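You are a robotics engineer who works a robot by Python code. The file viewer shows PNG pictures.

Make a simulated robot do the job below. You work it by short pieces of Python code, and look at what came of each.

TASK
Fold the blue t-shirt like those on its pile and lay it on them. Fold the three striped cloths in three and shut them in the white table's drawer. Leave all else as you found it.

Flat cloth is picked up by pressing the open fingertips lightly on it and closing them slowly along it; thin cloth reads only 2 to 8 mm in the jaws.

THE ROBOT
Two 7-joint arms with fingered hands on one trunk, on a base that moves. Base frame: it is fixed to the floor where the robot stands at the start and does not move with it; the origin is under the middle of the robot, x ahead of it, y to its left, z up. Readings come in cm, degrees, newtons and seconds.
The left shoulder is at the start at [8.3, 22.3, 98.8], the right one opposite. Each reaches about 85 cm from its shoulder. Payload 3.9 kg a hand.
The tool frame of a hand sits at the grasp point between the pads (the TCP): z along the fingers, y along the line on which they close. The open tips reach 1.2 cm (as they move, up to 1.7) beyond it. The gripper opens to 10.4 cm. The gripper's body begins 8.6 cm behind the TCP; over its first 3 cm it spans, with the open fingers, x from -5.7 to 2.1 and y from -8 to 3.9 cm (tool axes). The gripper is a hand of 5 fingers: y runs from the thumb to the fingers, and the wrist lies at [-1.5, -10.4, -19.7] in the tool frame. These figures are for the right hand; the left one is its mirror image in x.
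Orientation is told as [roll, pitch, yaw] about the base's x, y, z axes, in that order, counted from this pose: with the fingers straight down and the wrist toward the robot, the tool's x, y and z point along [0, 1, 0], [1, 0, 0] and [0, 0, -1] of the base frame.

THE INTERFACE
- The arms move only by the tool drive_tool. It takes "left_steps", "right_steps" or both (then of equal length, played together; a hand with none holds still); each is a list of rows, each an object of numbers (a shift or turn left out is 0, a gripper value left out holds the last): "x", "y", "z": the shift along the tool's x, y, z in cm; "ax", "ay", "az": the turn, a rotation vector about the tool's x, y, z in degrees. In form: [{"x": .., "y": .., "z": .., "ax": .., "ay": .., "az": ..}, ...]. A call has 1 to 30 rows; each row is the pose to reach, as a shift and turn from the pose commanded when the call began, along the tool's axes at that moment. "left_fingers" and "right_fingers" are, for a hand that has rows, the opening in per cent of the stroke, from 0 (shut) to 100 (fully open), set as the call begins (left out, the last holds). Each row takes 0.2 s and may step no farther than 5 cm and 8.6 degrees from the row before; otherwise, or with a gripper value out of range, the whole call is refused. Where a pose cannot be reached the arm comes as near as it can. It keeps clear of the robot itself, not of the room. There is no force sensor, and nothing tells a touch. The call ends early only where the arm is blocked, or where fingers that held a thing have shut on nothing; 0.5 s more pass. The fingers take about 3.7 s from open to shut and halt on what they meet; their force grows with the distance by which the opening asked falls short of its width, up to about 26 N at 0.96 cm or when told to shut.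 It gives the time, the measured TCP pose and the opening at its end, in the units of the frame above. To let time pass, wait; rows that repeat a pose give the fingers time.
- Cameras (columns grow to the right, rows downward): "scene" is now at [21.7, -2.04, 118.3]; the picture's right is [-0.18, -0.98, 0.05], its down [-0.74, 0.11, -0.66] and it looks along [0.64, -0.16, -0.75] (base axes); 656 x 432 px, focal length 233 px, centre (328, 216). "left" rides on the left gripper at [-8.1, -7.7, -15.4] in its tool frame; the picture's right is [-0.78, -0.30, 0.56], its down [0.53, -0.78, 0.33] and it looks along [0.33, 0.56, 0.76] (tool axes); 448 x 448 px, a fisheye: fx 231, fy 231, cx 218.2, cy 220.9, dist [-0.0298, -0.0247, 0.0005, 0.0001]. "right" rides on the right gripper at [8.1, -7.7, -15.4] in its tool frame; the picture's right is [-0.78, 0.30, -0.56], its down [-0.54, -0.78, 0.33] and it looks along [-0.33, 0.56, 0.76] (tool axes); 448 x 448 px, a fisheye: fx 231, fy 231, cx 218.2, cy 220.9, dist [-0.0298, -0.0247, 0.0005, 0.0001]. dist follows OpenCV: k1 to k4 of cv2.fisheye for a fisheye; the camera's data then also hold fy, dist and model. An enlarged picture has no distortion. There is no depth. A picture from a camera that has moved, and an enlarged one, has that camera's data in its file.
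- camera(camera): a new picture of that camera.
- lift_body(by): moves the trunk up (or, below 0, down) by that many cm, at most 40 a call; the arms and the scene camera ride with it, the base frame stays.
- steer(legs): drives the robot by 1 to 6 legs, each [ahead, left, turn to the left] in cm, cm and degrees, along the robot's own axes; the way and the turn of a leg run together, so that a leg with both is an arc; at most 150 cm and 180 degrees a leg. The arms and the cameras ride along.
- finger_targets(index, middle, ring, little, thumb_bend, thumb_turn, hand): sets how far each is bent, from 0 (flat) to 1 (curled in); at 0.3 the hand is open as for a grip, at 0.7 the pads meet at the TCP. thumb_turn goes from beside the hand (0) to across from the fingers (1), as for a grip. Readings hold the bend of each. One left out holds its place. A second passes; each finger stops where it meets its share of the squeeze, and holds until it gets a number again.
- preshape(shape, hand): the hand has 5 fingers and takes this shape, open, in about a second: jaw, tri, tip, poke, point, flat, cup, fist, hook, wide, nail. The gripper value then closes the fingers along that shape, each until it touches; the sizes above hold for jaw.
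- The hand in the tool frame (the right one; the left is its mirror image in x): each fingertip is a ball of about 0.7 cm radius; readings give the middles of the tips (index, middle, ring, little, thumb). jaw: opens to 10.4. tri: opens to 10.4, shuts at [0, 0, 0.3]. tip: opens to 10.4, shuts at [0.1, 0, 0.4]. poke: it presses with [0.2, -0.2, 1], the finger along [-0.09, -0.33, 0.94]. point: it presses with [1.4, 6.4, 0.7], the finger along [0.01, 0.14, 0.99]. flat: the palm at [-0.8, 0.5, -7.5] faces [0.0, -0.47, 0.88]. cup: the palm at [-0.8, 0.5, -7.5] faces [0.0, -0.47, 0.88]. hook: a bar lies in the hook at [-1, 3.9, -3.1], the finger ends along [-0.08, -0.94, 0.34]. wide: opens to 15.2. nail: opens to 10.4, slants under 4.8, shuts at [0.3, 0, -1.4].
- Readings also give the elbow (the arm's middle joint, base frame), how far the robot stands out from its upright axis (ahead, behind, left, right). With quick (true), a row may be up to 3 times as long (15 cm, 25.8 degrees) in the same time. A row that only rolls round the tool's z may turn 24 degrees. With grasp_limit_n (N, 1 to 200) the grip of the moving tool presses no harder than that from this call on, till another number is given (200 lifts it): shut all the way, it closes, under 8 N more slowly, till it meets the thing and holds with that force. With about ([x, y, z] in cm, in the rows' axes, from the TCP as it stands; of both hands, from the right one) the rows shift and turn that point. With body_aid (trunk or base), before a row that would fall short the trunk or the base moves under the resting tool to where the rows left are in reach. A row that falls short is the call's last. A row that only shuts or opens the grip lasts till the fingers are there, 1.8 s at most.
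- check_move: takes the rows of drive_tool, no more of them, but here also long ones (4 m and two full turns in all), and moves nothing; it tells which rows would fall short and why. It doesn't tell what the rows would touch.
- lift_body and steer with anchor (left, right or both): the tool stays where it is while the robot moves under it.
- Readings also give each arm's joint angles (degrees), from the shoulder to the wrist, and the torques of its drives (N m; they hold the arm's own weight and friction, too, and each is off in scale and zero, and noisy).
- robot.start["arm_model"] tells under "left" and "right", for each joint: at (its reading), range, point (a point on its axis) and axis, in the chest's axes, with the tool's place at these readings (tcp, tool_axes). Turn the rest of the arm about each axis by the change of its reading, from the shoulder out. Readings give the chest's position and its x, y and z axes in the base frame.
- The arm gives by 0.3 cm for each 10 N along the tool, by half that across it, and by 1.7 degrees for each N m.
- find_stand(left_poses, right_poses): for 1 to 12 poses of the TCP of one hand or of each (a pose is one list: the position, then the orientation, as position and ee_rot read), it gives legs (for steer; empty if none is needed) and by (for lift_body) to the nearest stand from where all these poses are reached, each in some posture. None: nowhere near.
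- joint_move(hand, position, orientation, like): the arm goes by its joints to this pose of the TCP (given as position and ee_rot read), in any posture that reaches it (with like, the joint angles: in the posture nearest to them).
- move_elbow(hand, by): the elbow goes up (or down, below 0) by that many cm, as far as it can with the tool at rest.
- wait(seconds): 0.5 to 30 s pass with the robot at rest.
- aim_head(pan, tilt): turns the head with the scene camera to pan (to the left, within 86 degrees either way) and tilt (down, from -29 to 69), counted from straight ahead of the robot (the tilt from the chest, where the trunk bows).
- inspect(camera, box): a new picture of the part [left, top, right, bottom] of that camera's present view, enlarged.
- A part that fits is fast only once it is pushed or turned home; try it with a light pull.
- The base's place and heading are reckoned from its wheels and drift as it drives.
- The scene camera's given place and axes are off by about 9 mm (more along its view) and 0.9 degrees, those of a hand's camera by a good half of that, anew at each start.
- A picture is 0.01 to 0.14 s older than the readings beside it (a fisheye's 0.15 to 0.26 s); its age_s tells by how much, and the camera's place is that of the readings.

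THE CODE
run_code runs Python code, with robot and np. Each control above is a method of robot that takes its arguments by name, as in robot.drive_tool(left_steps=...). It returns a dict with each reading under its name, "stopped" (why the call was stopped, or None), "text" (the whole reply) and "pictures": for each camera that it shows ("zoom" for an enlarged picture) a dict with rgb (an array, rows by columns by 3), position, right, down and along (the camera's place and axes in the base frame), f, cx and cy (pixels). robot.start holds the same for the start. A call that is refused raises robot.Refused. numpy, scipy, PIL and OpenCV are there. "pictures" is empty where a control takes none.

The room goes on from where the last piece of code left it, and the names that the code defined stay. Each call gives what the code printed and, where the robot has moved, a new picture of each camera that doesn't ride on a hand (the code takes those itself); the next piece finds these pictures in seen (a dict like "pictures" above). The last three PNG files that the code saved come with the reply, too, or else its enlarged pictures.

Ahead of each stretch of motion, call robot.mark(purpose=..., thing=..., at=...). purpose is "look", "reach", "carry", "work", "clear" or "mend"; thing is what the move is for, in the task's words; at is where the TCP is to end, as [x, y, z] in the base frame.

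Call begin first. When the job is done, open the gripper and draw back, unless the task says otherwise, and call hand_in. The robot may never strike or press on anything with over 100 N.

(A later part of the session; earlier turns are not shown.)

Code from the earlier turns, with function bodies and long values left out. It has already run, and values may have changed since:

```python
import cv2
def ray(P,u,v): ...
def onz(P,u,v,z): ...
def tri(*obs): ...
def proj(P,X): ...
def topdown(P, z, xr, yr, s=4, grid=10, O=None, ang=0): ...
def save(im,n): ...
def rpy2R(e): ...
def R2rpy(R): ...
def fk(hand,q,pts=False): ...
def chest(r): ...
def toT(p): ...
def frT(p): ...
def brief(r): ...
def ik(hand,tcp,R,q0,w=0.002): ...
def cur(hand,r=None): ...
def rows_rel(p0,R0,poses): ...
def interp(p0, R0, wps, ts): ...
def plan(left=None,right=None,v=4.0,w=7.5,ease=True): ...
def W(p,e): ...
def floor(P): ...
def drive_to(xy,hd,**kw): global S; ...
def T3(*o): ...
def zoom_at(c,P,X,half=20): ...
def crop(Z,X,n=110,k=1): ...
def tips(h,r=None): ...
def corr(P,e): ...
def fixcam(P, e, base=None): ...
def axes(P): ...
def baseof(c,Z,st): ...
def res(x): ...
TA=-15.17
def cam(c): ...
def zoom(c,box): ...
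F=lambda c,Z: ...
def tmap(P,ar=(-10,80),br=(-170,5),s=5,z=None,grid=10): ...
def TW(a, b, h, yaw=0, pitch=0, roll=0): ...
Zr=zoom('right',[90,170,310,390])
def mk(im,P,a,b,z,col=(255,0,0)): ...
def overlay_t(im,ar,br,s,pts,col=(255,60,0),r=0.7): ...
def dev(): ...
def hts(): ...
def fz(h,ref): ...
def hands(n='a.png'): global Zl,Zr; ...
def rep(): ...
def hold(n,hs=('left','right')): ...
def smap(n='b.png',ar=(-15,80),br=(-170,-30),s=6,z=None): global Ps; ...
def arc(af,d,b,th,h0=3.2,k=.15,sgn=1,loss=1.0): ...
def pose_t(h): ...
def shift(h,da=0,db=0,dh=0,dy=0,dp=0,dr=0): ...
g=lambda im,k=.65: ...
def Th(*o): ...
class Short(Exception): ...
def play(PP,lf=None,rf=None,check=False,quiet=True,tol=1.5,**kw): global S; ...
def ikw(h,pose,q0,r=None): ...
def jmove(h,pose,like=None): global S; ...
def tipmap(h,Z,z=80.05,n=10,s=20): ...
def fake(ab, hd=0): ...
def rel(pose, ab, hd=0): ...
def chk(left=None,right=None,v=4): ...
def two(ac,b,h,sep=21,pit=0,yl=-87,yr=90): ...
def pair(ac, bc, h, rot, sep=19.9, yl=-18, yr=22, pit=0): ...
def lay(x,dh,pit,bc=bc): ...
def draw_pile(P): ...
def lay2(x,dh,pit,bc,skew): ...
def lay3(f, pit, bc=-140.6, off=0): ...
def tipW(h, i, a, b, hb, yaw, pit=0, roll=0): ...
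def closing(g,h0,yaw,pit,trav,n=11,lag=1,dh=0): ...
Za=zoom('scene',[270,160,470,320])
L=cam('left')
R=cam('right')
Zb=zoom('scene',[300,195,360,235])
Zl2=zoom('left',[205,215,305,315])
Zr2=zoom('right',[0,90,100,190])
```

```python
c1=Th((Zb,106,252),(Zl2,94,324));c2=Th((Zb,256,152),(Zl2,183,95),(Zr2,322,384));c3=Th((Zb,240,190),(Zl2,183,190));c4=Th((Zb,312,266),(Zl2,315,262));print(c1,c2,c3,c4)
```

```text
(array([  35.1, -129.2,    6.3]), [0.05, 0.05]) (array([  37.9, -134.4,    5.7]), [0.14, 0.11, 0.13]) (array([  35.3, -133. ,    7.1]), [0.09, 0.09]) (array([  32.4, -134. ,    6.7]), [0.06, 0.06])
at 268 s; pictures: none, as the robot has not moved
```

```python
play(plan(left=[TW(33.3,-131.2,8.8,-10,-3)],v=.8),lf=48)
play(plan(left=[TW(33.3,-131.2,6.35,-10,-4)],v=.9));rep()
play({'left':closing([33.3,-131.2],6.35,-10,-4,1.6,n=9)},lf=0)
play(plan(left=[TW(36.3,-131.2,9.3,-12,0)],v=1));rep()
Za=zoom('scene',[270,160,470,320]);save(g(Za['rgb']),'a.png');hands('b.png')
L=cam('left');R=cam('right');save(np.hstack([g(L['rgb']),g(R['rgb'])]),'c.png')
```

```text
{'left': 6.64, 'right': 10.09} {'left': array([ 0.06, -0.08,  0.29]), 'right': array([-0.  ,  0.03,  0.09])} [-3.4  0.2 -2.9] [ 8.4 -2.8 -1.6] 
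  tips [1.08, 3.23, 0.4] [0.01, -3.3, 0.3] [-1.21, 0.13, 0.37] [-0.09, -0.68, 0.35] open 4.98 0.0
{'left': 9.27, 'right': 10.06} {'left': array([ 0.03, -0.03, -0.03]), 'right': array([0.06, 0.01, 0.06])} [-3.7  4.2  4.7] [ 5.8 -2.5  0.3] 
  tips [1.26, -0.19, 0.36] [-0.03, -1.39, 0.2] [-1.21, 0.13, 0.37] [-0.09, -0.68, 0.35] open 0.0 0.0
at 279 s; pictures: scene, a.png, b.png, c.png
```

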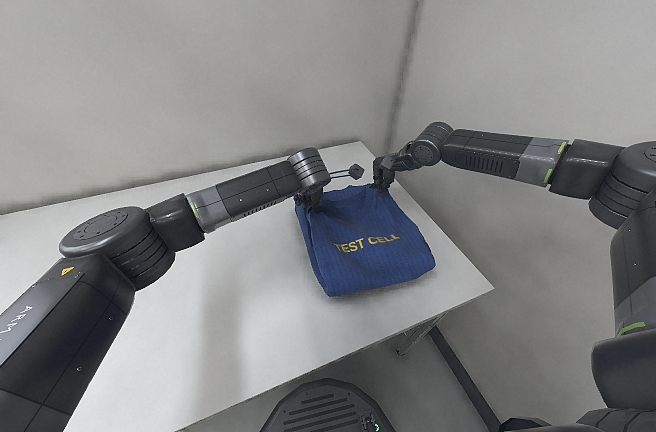

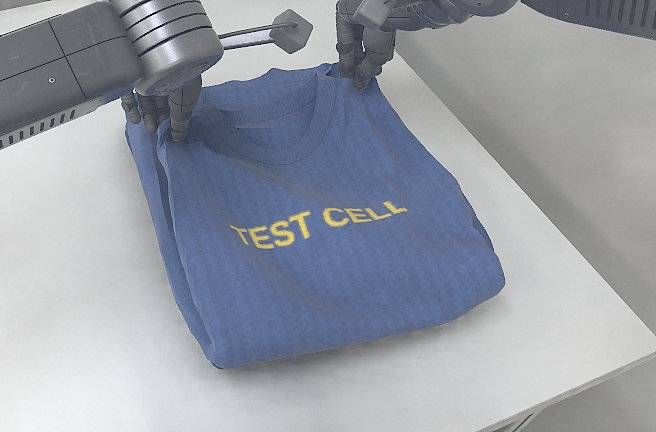

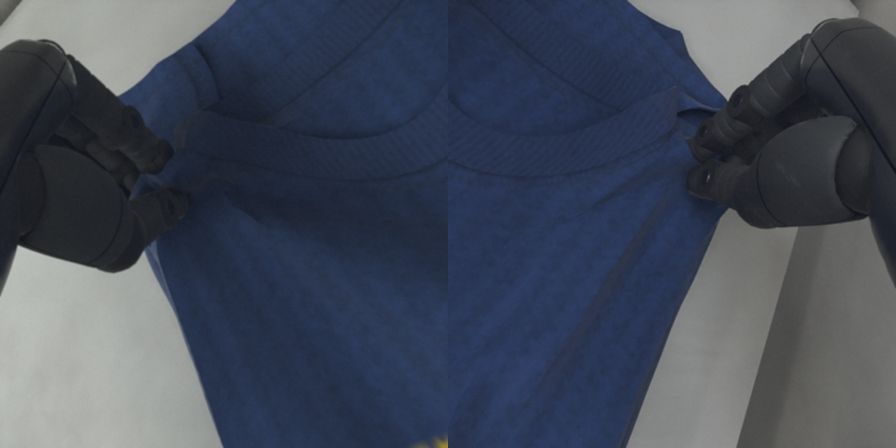

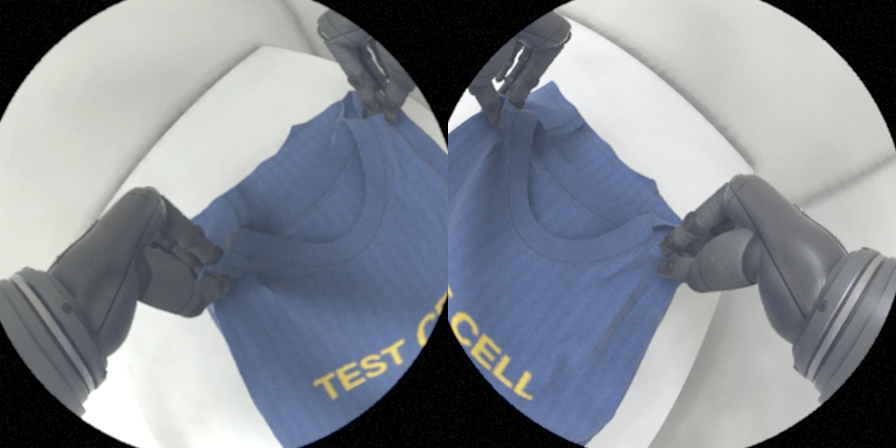

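```python
play(plan(left=[TW(39.5,-130.7,9,-12,8),TW(40.3,-130.6,7.7,-12,15)],right=[TW(39,-151.9,9.6,8,8),TW(40,-151.9,8.2,8,15)],v=.9,w=4),quiet=False)
Za=zoom('scene',[270,160,470,320]);save(g(Za['rgb']),'a.png');save(g(tmap(Za,(0,55),(-168,-115),10,z=84.8,grid=5)),'b.png')
L=cam('left');R=cam('right');save(np.hstack([g(L['rgb']),g(R['rgb'])]),'c.png')
```

```text
t 280.8 stopped None base [22.02, -98.82, -25.1] chest [20.68, -98.28, 115.62] bow 3.2 travel [-27.1, 12.0] out [72.0, 38.0, 28.0, 45.0]
  left [74.71, -130.17, 87.02] [-0.3, 15.1, -27.3] open 0.0 q [83.0, -6.0, -81.7, 42.7, 60.3, -73.5, 48.4] elbow [60.2, -97.9, 110.1]
  right [68.93, -150.61, 87.58] [-0.1, 15.0, -7.2] open 0.0 q [92.9, 31.8, -103.3, 52.0, 97.3, -57.2, 1.8] elbow [34.2, -146.3, 114.9]
at 281 s; pictures: scene, a.png, b.png, c.png
```

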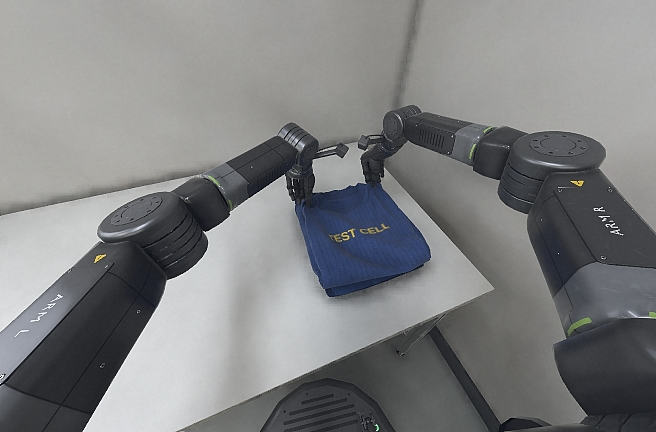

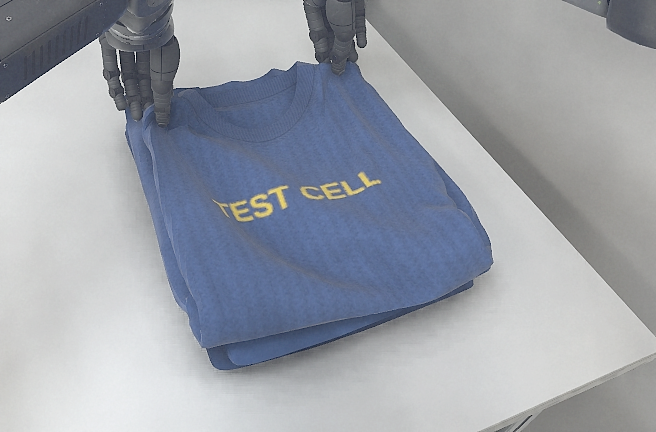

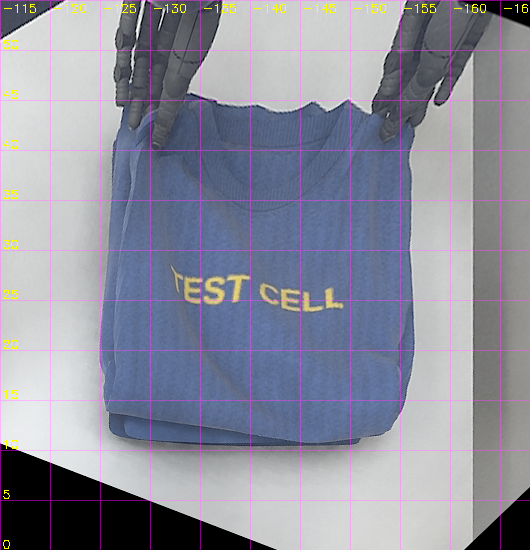

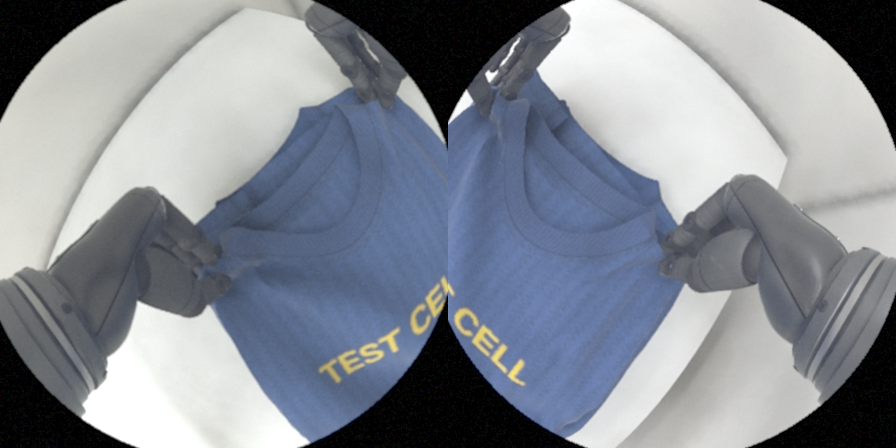

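```python
robot.mark(purpose='clear',thing='blue t-shirt',at=list(TW(28,-108,22)[0]))
play(hold(4),lf=38,rf=38)
play(plan(left=[shift('left',.5,0,2),shift('left',.5,1,7,0,-10),TW(28,-100,20,-15,0)],right=[shift('right',.5,0,2),shift('right',.5,0,7,0,-10),TW(24,-153,24,5,0)],v=[1.2,2.5,4]),quiet=False)
Za=zoom('scene',[270,160,470,320]);save(g(Za['rgb']),'a.png');save(g(tmap(Za,(0,55),(-168,-115),10,z=84.8,grid=5)),'b.png')
Zl=zoom('left',[280,60,448,260]);Zr=zoom('right',[0,100,220,350]);save(np.hstack([g(cv2.resize(Zl['rgb'],(400,448))),g(cv2.resize(Zr['rgb'],(400,448)))]),'c.png')
```

```text
t 286.1 stopped None base [22.02, -98.83, -25.1] chest [20.57, -98.09, 115.52] bow 3.2 travel [-27.1, 12.0] out [56.0, 38.0, 57.0, 60.0]
  left [70.92, -97.36, 99.31] [-0.1, 0.2, -30.0] open 4.03 q [90.6, 63.3, -79.0, 127.8, 62.6, -78.7, 60.9] elbow [60.5, -60.8, 115.0]
  right [53.13, -147.39, 103.32] [-0.1, -0.1, -10.2] open 3.89 q [116.6, 70.2, -103.8, 109.9, 83.6, -61.6, 27.8] elbow [12.8, -152.3, 120.1]
at 286 s; pictures: scene, a.png, b.png, c.png
```

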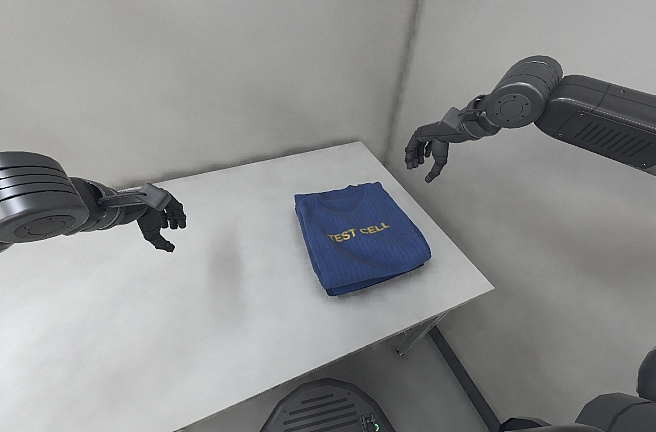

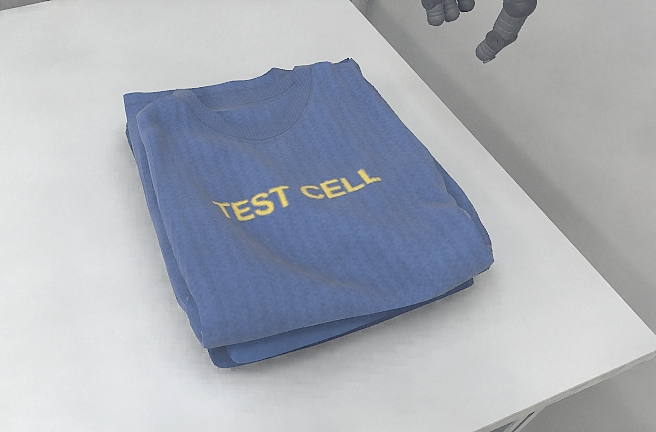

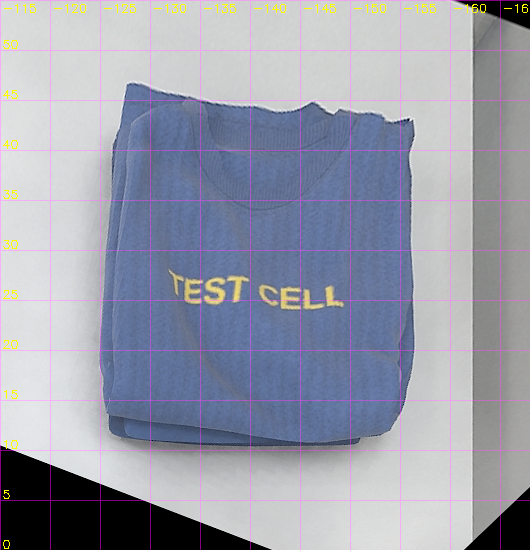

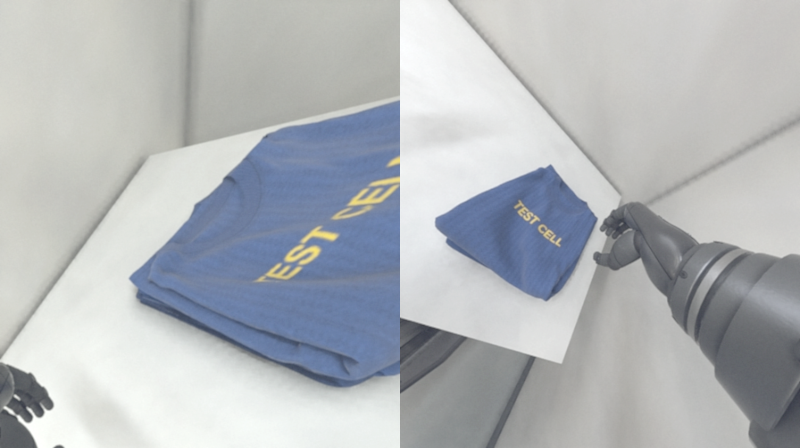

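```python
robot.mark(purpose='reach',thing='striped cloths',at=list(TW(20,-35,20)[0]))
drive_to(frT([-21,-50]),TA)
S=robot.aim_head(pan=0,tilt=47)
Ps=cam('scene');L=cam('left');R=cam('right');save(np.hstack([g(L['rgb']),g(R['rgb'])]),'c.png')
save(tmap(Ps,(-10,80),(-110,10),7,z=80.3),'b.png')
```

```text
t 289.9 stopped None base [36.45, -35.61, -15.5] chest [34.87, -35.29, 115.52] bow 3.2 travel [-27.0, 12.1] out [56.0, 38.0, 57.0, 60.0]
  left [84.32, -25.98, 99.33] [0.0, 0.2, -20.2] open 4.03 q [90.6, 63.2, -79.0, 127.9, 62.5, -78.8, 61.0] elbow [67.9, 8.4, 115.0]
  right [75.45, -78.31, 103.31] [-0.1, -0.1, -0.3] open 3.89 q [116.5, 70.0, -103.8, 109.7, 83.7, -61.6, 27.7] elbow [36.6, -89.9, 120.1]
at 291 s; pictures: scene, c.png, b.png
```

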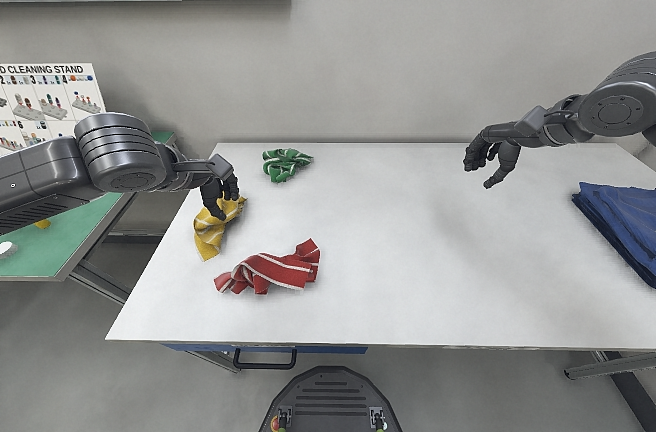

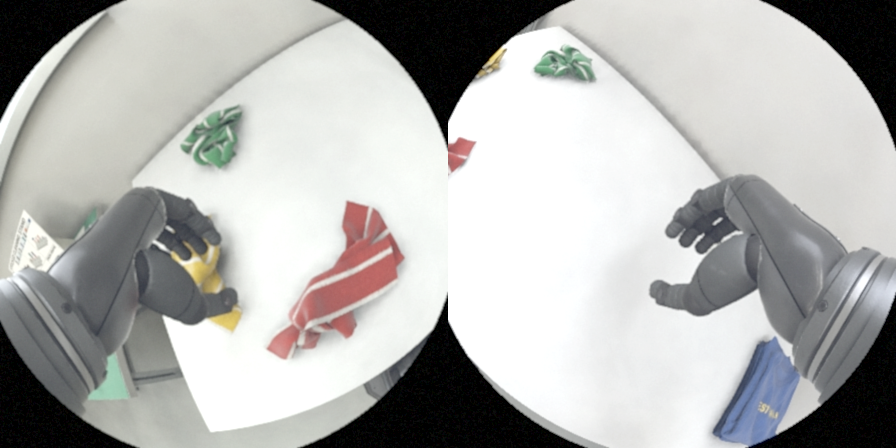

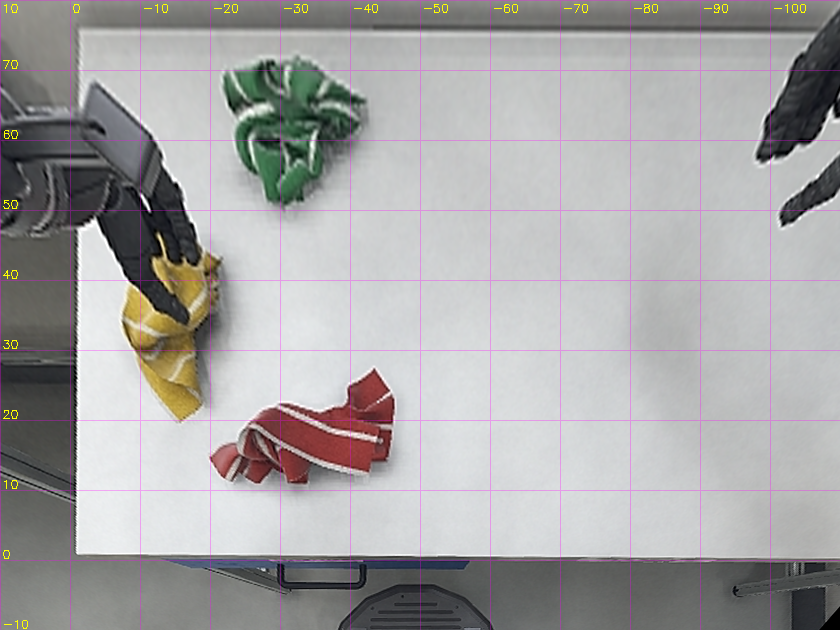

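```python
Za=zoom('scene',[205,228,330,305]);Zb=zoom('left',[255,190,425,360]);Zc=zoom('scene',[245,135,330,190])
save(Za['rgb'],'a.png');save(Zb['rgb'],'b.png');save(Zc['rgb'],'c.png')
```

```text
at 291 s; pictures: a.png, b.png, c.png
```

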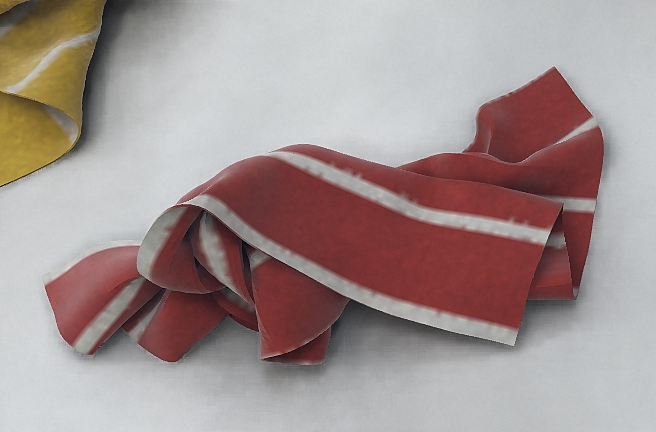

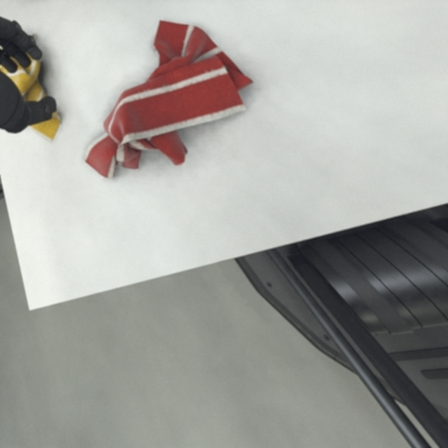

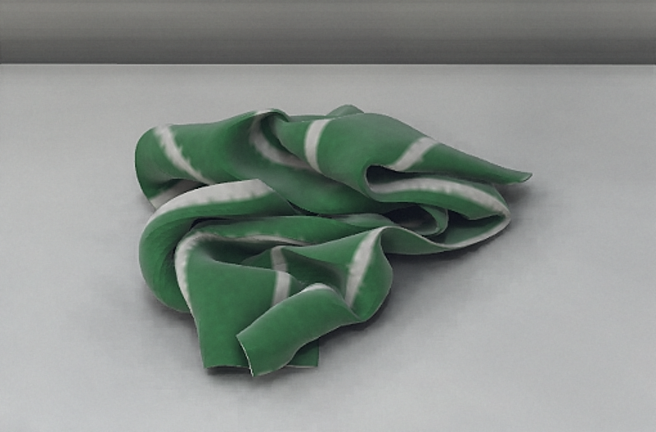

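```python
Zb=zoom('left',[330,192,420,282]);save(Zb['rgb'],'b.png')
Zb0=zoom('left',[255,190,425,360])
print('A',Th((Za,516,346),(Zb0,245,109)),'B',Th((Za,555,67),(Zb0,160,20)),'B stripe',Th((Za,595,120),(Zb0,195,25)),'B side',Th((Za,480,108),(Zb0,154,43)),'C',Th((Za,44,279),(Zb0,85,158)))
print('A stripe1',Th((Za,546,237),(Zb0,226,70)),'fold2',Th((Za,576,297),(Zb0,253,82)),'hump',Th((Za,272,154),(Zb0,121,98)))
```

```text
A (array([ 12.2, -42.5,   0.1]), [0.02, 0.02]) B (array([ 27.8, -43.4,   0.2]), [0.01, 0.01]) B stripe (array([ 23.7, -45.9,   1.5]), [0.01, 0.01]) B side (array([ 24.6, -40. ,   1.3]), [0.2, 0.2]) C (array([ 15.3, -19.6,   0.3]), [0.25, 0.25])
A stripe1 (array([ 16.6, -43.9,   2.3]), [0.02, 0.02]) fold2 (array([ 14.2, -45.3,   0.8]), [0.02, 0.02]) hump (array([ 19.5, -31. ,   5.1]), [0.2, 0.2])
at 291 s; pictures: b.png
```

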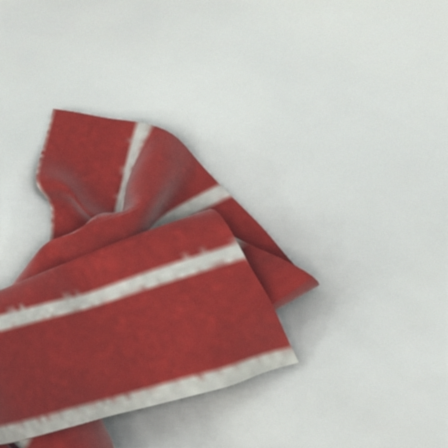

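```python
Lw=[TW(14,-37,9,15,-4),TW(12.9,-40.8,3.8,20,-8)];Rw=[TW(27,-50,10,110),TW(25.4,-44.1,3.8,128)]
r=chk(Lw+[TW(12.9,-40.8,1.6,20,-8),TW(14,-42,15,10),TW(30,-45,38,-30)],Rw+[TW(25.4,-44.1,1.3,128),TW(29,-50,15,110),TW(30,-72,38,35)])
if 'every row' in r['text']:
    robot.mark(purpose='reach',thing='red striped cloth',at=list(Lw[-1][0]))
    play(plan(left=Lw,right=Rw,v=[4,2],w=8),lf=38,rf=38,quiet=False)
    hands('b.png');save(np.hstack([tipmap('left',Zl,z=79.7),tipmap('right',Zr,z=79.7)]),'c.png')
```

```text
every row is in reach
t 295.8 stopped None base [36.45, -35.6, -15.5] chest [35.05, -35.09, 115.46] bow 3.2 travel [-27.0, 12.1] out [61.0, 38.0, 41.0, 31.0]
  left [71.8, -36.25, 83.07] [-0.2, -7.8, 4.8] open 4.03 q [72.0, 24.8, -104.1, 132.9, 24.2, -115.2, 123.9] elbow [74.99, -10.5, 103.8]
  right [83.03, -42.77, 83.08] [0.0, 0.3, 112.7] open 3.89 q [81.6, 6.9, -93.5, 58.0, 119.9, -73.3, -84.8] elbow [63.3, -68.0, 108.6]
at 296 s; pictures: scene, b.png, c.png
```

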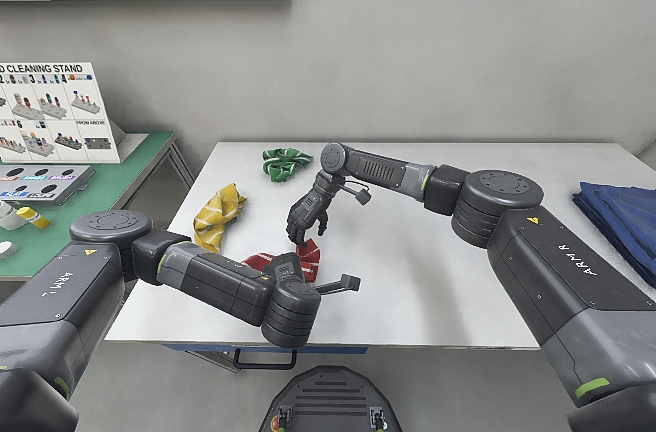

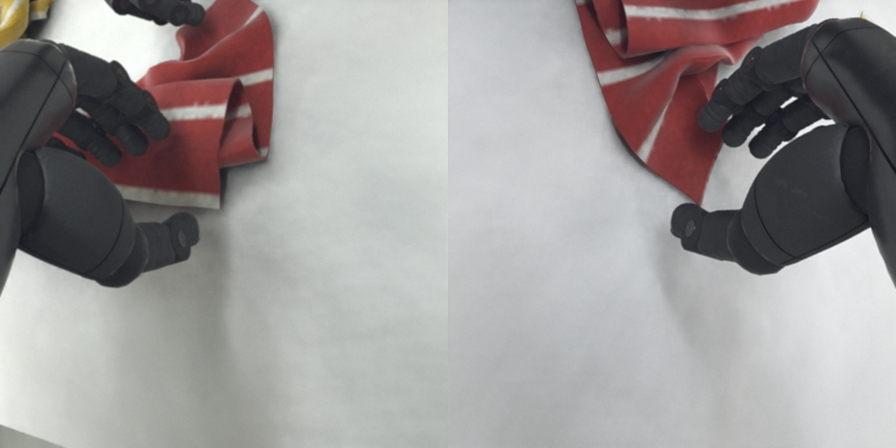

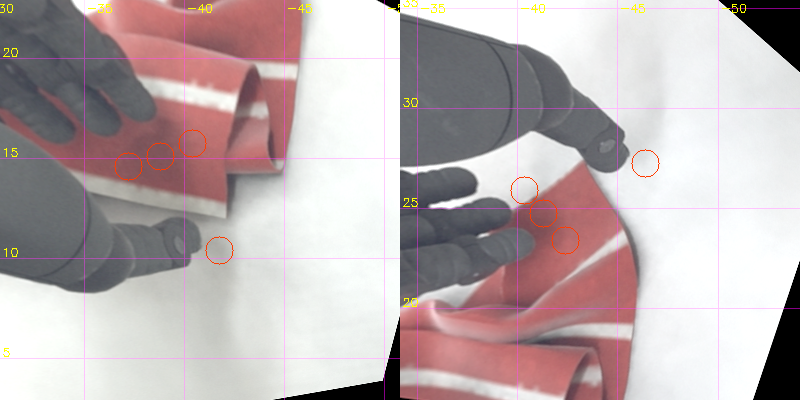

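```python
play(plan(left=[TW(12.5,-40.9,1.65,20,-8)],right=[TW(25.4,-44.1,1.25,128)],v=.9));print(hts(),dev())
play(hold(8),lf=0,rf=0);print(hts(),dev(),S['left_opening'],S['right_opening'])
robot.mark(purpose='work',thing='red striped cloth',at=list(TW(12,-42,10)[0]))
play(plan(left=[TW(12,-42,10,15,0)],right=[TW(28,-46,10,120)],v=2),quiet=False)
hands('b.png');L=cam('left');R=cam('right');save(np.hstack([L['rgb'],R['rgb']]),'c.png')
```

```text
{'left': 2.17, 'right': 1.89} {'left': array([-0.13, -0.11,  0.52]), 'right': array([0.02, 0.09, 0.64])}
{'left': 1.76, 'right': 1.9} {'left': array([-0.07, -0.03,  0.11]), 'right': array([ 0.16, -0.04,  0.65])} 0.0 0.0
t 302.8 stopped None base [36.45, -35.6, -15.5] chest [35.06, -35.09, 115.5] bow 3.2 travel [-27.0, 12.1] out [62.0, 38.0, 41.0, 33.0]
  left [70.56, -37.18, 89.27] [-0.4, -0.1, 0.1] open 0.43 q [91.3, 24.7, -103.5, 137.4, 49.0, -104.9, 127.5] elbow [77.2, -11.1, 113.9]
  right [85.03, -45.26, 89.31] [0.2, 0.1, 104.8] open 0.0 q [87.7, 10.8, -92.1, 60.0, 123.0, -74.2, -77.4] elbow [63.0, -70.2, 112.2]
at 303 s; pictures: scene, b.png, c.png
```

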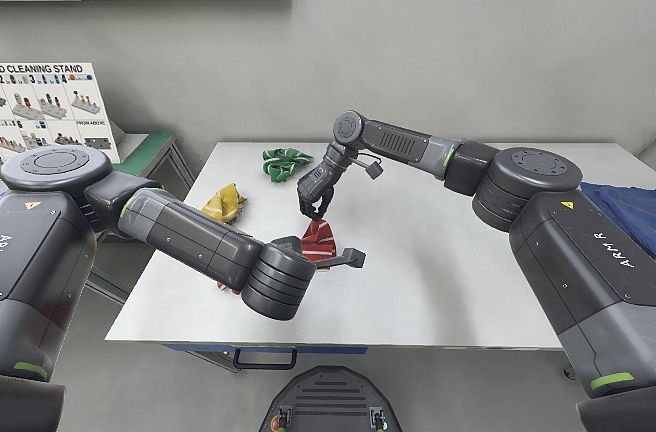

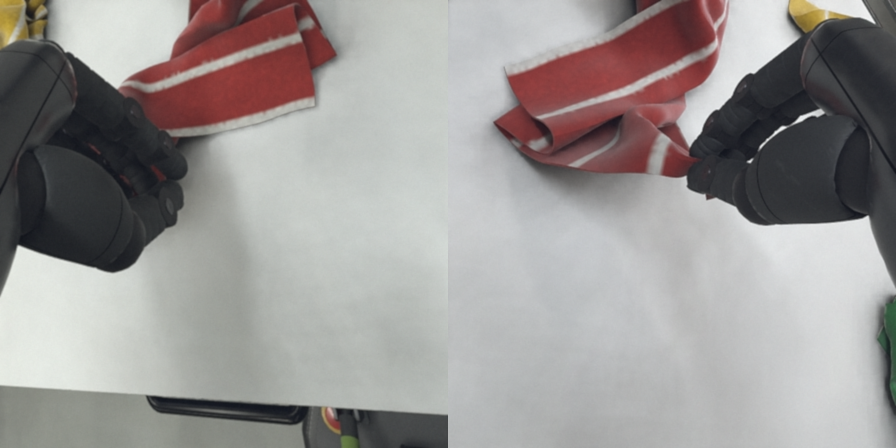

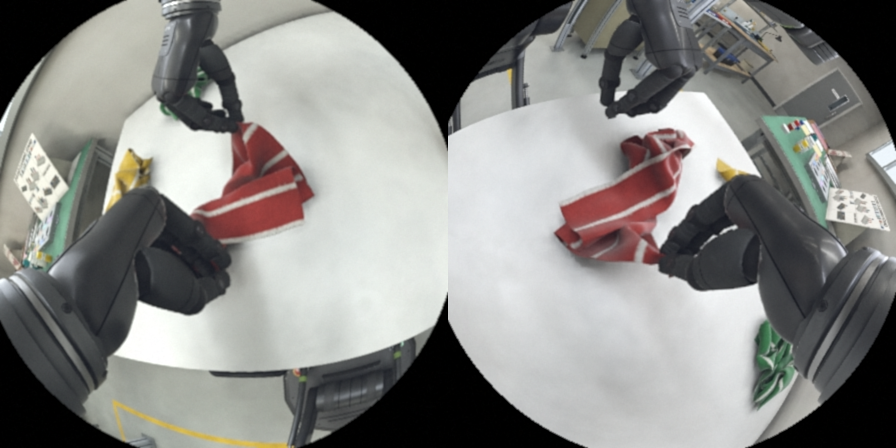

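```python
print(S['left_fingertips'],S['left_bend'])
robot.mark(purpose='mend',thing='red striped cloth',at=list(TW(37,-52,7)[0]))
play(plan(left=[TW(12,-41,9,15,0)],right=[TW(37,-52,7,105)],v=2),lf=42,quiet=False)
hands('b.png');L=cam('left');R=cam('right');save(np.hstack([L['rgb'],R['rgb']]),'c.png')
Zl=zoom('left',[170,110,370,310]);save(tipmap('left',Zl,z=79.8,n=12),'a.png')
```

```text
[[-0.69, 0.1, 0.4], [1.13, 0.2, 0.34], [2.77, 0.25, 0.0], [4.18, 0.61, -1.16], [-0.02, -1.11, 0.02]] [0.71, 0.71, 0.71, 0.71, 0.63, 1.0]
t 305.6 stopped None base [36.45, -35.6, -15.5] chest [35.03, -35.1, 115.62] bow 3.2 travel [-27.0, 12.1] out [68.0, 38.0, 42.0, 31.0]
  left [70.78, -36.22, 88.28] [-0.4, -0.1, 0.0] open 4.36 q [93.4, 25.8, -108.4, 138.1, 47.5, -101.4, 129.3] elbow [77.1, -10.4, 115.0]
  right [92.08, -53.42, 86.26] [-0.2, 0.2, 89.6] open 0.0 q [84.0, 6.9, -89.1, 33.7, 122.1, -76.4, -84.9] elbow [63.5, -68.0, 110.3]
at 307 s; pictures: scene, b.png, c.png, a.png
```

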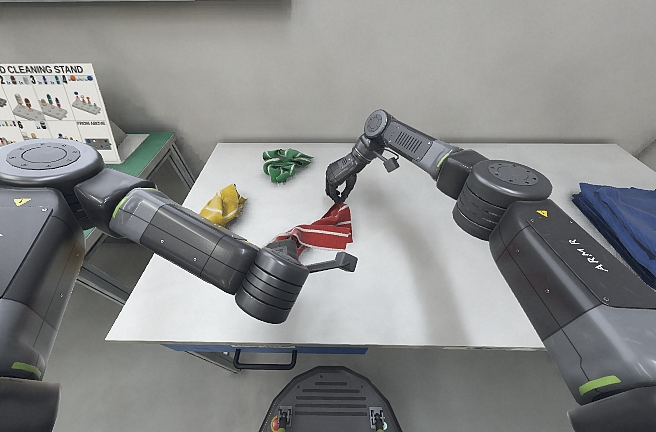

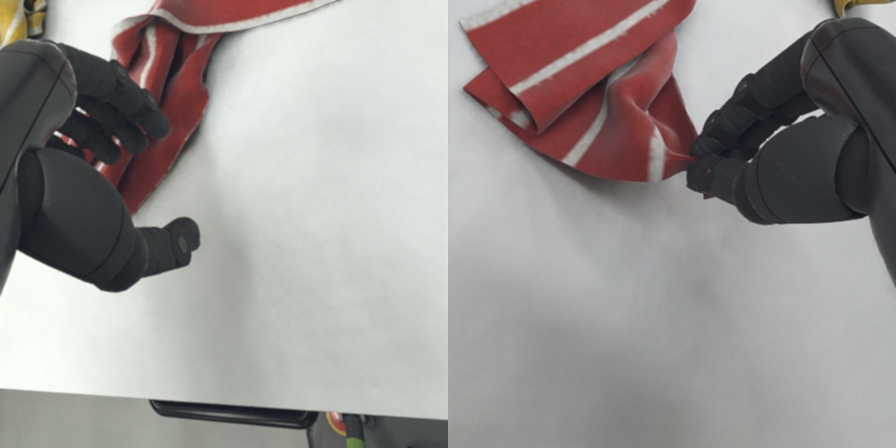

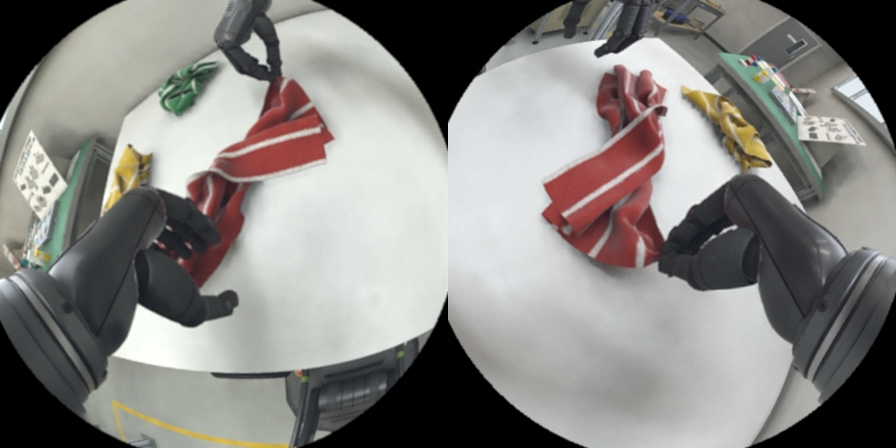

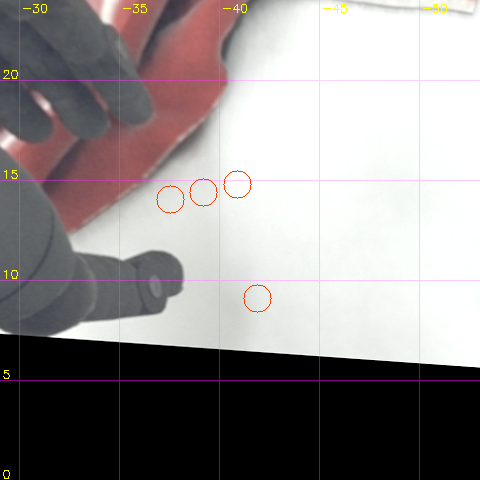

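```python
Za=zoom('scene',[290,195,370,260]);Zb=zoom('left',[265,100,355,190]);Zc=zoom('right',[80,160,180,260])
save(Za['rgb'],'a.png');save(np.hstack([Zb['rgb'],Zc['rgb']]),'b.png');save(tmap(Za,(15,40),(-62,-37),20,z=79.9,grid=5),'c.png')
```

```text
at 309 s; pictures: a.png, b.png, c.png
```

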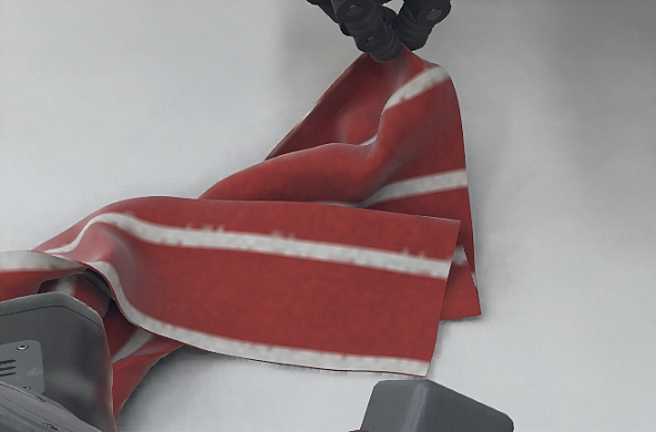

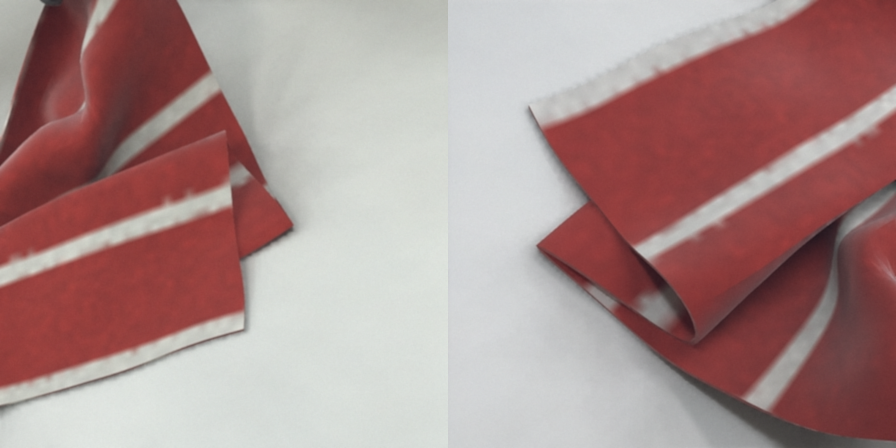

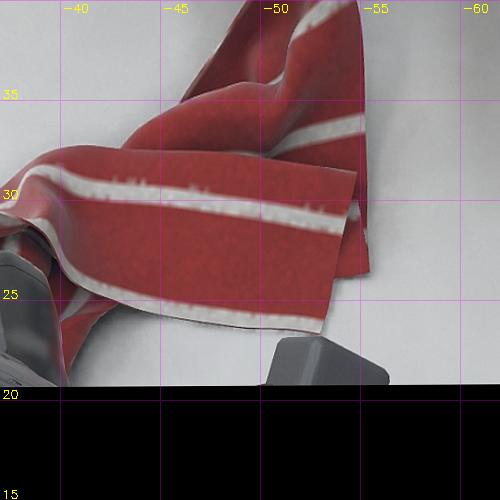

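```python
robot.mark(purpose='reach',thing='red striped cloth',at=list(TW(23.4,-51.5,1.9)[0]))
play(plan(left=[TW(22.5,-51,6,10),TW(23.5,-51.5,3,10),TW(23.5,-51.5,1.4,10)],v=[3,1.5,.8]));print(hts(),dev())
play({'left':closing([23.5,-51.5],1.4,10,0,-1.6,n=8)},lf=0);print(hts(),S['left_opening'],S['left_fingertips'])
robot.mark(purpose='work',thing='red striped cloth',at=list(TW(19,-50,9)[0]))
play(plan(left=[TW(19,-50,9,5,0)],v=2),quiet=False)
hands('b.png');L=cam('left');R=cam('right');save(np.hstack([L['rgb'],R['rgb']]),'c.png')
```

```text
{'left': 1.91, 'right': 6.97} {'left': array([ 0.13, -0.11,  0.51]), 'right': array([-0.  , -0.07, -0.03])}
{'left': 1.95, 'right': 6.94} 0.0 [[-0.65, 0.53, 0.41], [1.3, 0.25, 0.36], [2.83, 0.0, -0.01], [4.27, 0.2, -1.2], [0.25, 0.61, 0.1]]
t 318.5 stopped None base [36.45, -35.6, -15.5] chest [35.06, -35.14, 115.62] bow 3.2 travel [-27.0, 12.1] out [68.0, 38.0, 36.0, 31.0]
  left [75.23, -46.7, 88.26] [-0.3, -0.1, -10.3] open 0.0 q [93.7, 15.4, -105.0, 118.1, 48.3, -89.8, 112.7] elbow [77.3, -16.4, 115.3]
  right [92.15, -53.46, 86.26] [-0.2, 0.2, 89.6] open 0.0 q [84.0, 6.8, -89.1, 33.5, 122.1, -76.4, -85.0] elbow [63.5, -67.9, 110.4]
at 319 s; pictures: scene, b.png, c.png
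```

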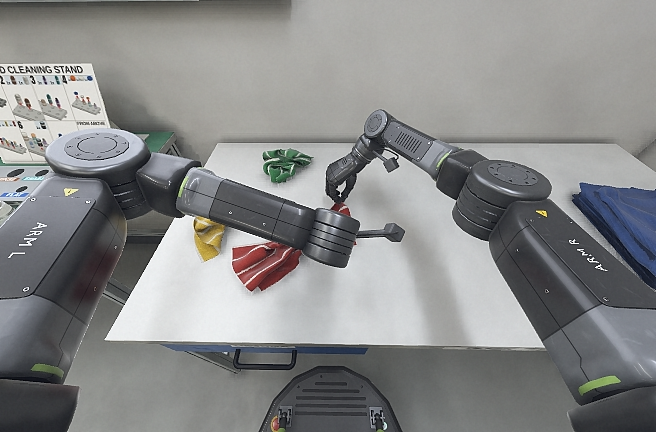

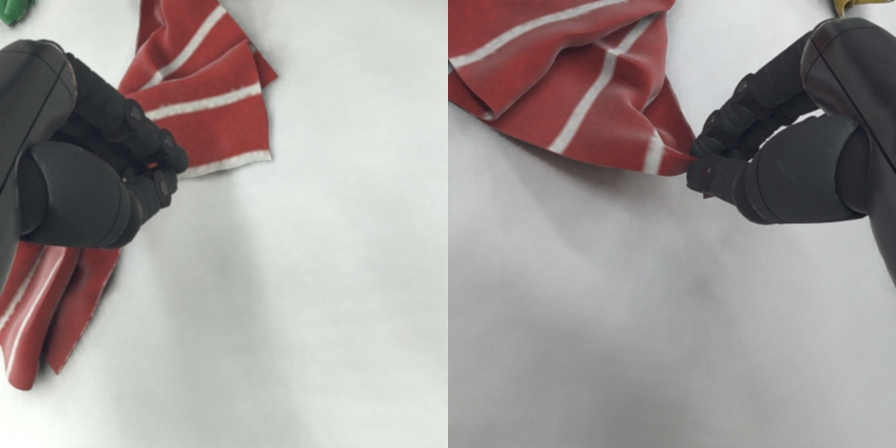

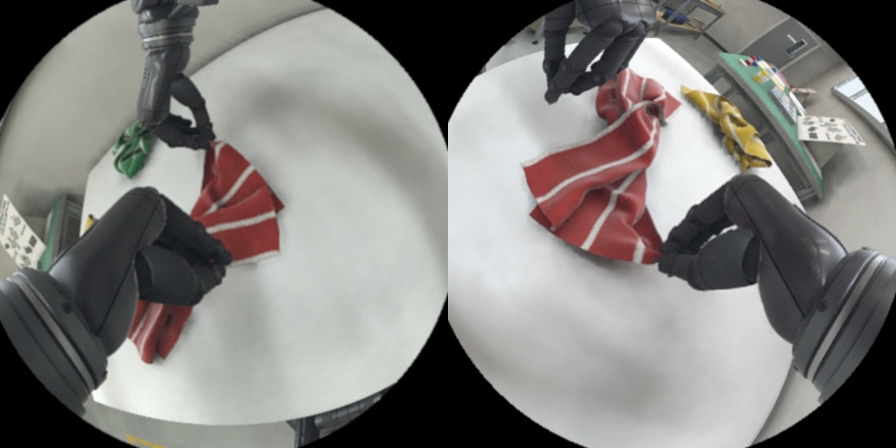

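```python
Zb=zoom('left',[215,160,315,280]);Zc=zoom('right',[60,130,180,250])
save(np.hstack([Zb['rgb'],Zc['rgb']]),'b.png');save(np.hstack([tmap(Zb,(12,37),(-62,-37),16,z=79.9,grid=5),tmap(Zc,(12,37),(-62,-37),16,z=79.9,grid=5)]),'c.png')
```

```text
at 322 s; pictures: b.png, c.png
```

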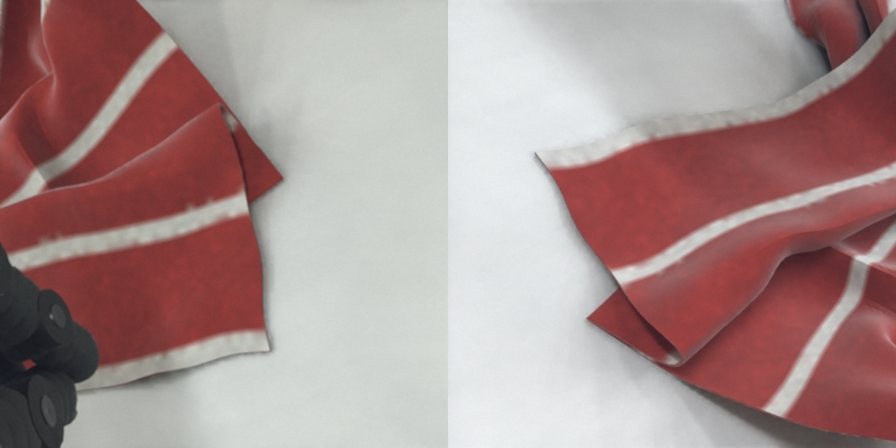

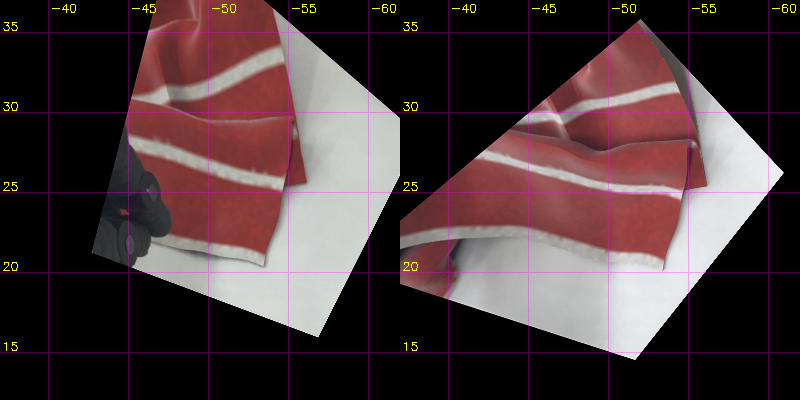

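```python
robot.mark(purpose='mend',thing='red striped cloth',at=list(TW(22.4,-51.5,1.9)[0]))
play(plan(left=[TW(22,-51.3,6,15),TW(22.5,-51.6,3.2,15),TW(22.5,-51.6,1.45,15)],v=[.9,.9,.7]),lf=42);print(hts(),dev())
hands('a.png')
play(hold(8,('left',)),lf=0);print(hts(),S['left_opening'],S['left_fingertips'])
hands('b.png')
play(plan(left=[TW(21.5,-51.3,6,12,0)],v=1.2),quiet=False)
L=cam('left');R=cam('right');save(np.hstack([L['rgb'],R['rgb']]),'c.png')
```

```text
{'left': 1.96, 'right': 6.99} {'left': array([ 0.12, -0.02,  0.51]), 'right': array([-0.02, -0.07, -0.01])}
{'left': 1.95, 'right': 6.98} 0.0 [[-0.65, 1.42, 0.42], [1.09, -0.35, 0.07], [2.77, 0.34, -0.03], [4.28, 0.44, -1.18], [0.05, 0.54, 0.12]]
t 331.1 stopped None base [36.45, -35.6, -15.5] chest [35.08, -35.16, 115.53] bow 3.2 travel [-27.0, 12.1] out [68.0, 38.0, 33.0, 31.0]
  left [77.37, -48.6, 85.27] [-0.2, 0.0, -3.0] open 0.0 q [90.8, 10.7, -106.7, 108.4, 47.9, -89.8, 116.3] elbow [77.0, -19.1, 113.5]
  right [92.15, -53.47, 86.28] [-0.2, 0.2, 89.6] open 0.0 q [84.2, 6.9, -89.1, 33.9, 122.1, -76.4, -84.8] elbow [63.5, -68.0, 110.3]
at 331 s; pictures: scene, a.png, b.png, c.png
```

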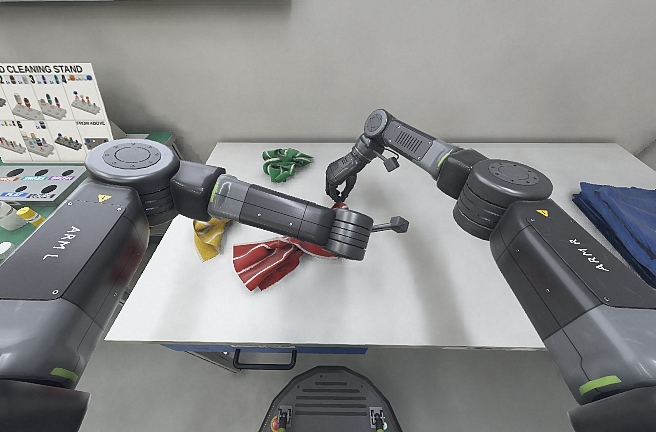

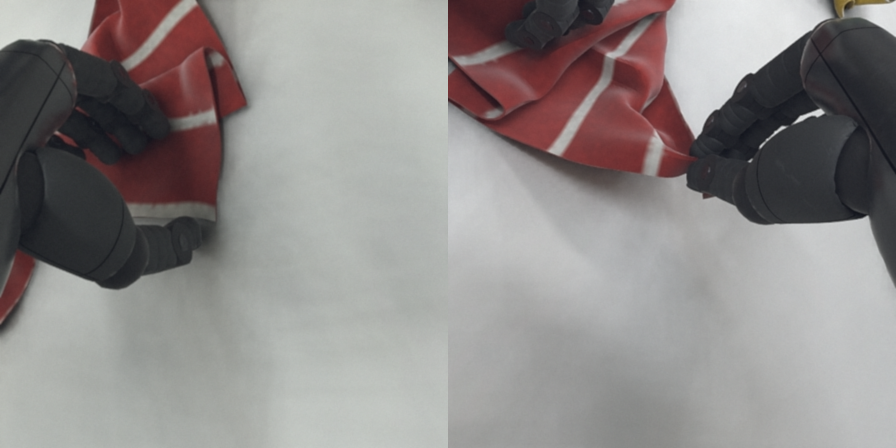

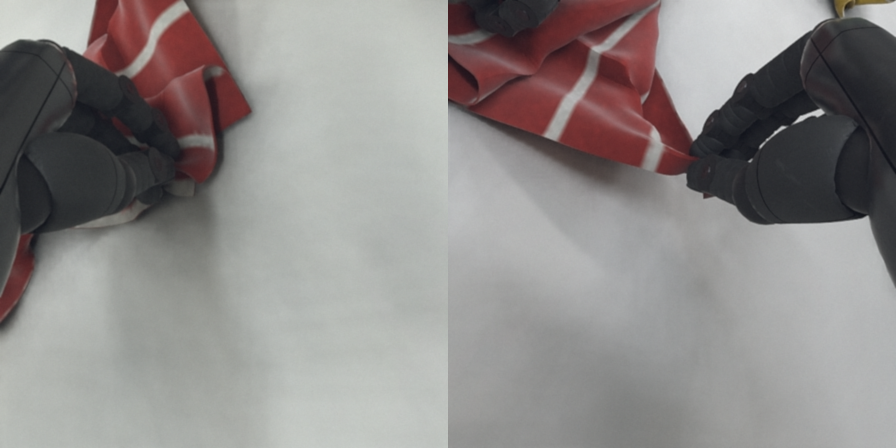

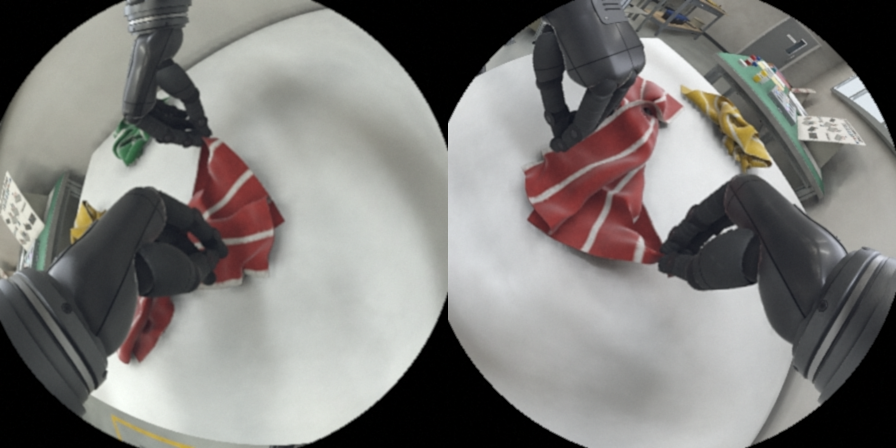

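```python
print(S['right_fingertips'],S['left_fingertips'])
Zb=zoom('left',[195,200,305,310]);Zc=zoom('right',[60,120,180,240])
save(np.hstack([Zb['rgb'],Zc['rgb']]),'b.png');save(np.hstack([tmap(Zb,(12,37),(-62,-37),16,z=80,grid=5),tmap(Zc,(12,37),(-62,-37),16,z=80,grid=5)]),'c.png')
```

```text
[[0.41, 0.68, 0.4], [-0.96, 0.39, 0.4], [-2.67, -0.08, 0.03], [-4.23, 0.17, -1.2], [-0.04, -0.37, 0.28]] [[-0.75, 1.25, 0.4], [0.96, -0.62, -0.1], [2.8, 0.36, 0.07], [4.25, 0.64, -1.21], [0.07, 1.01, -0.29]]
at 334 s; pictures: b.png, c.png
```

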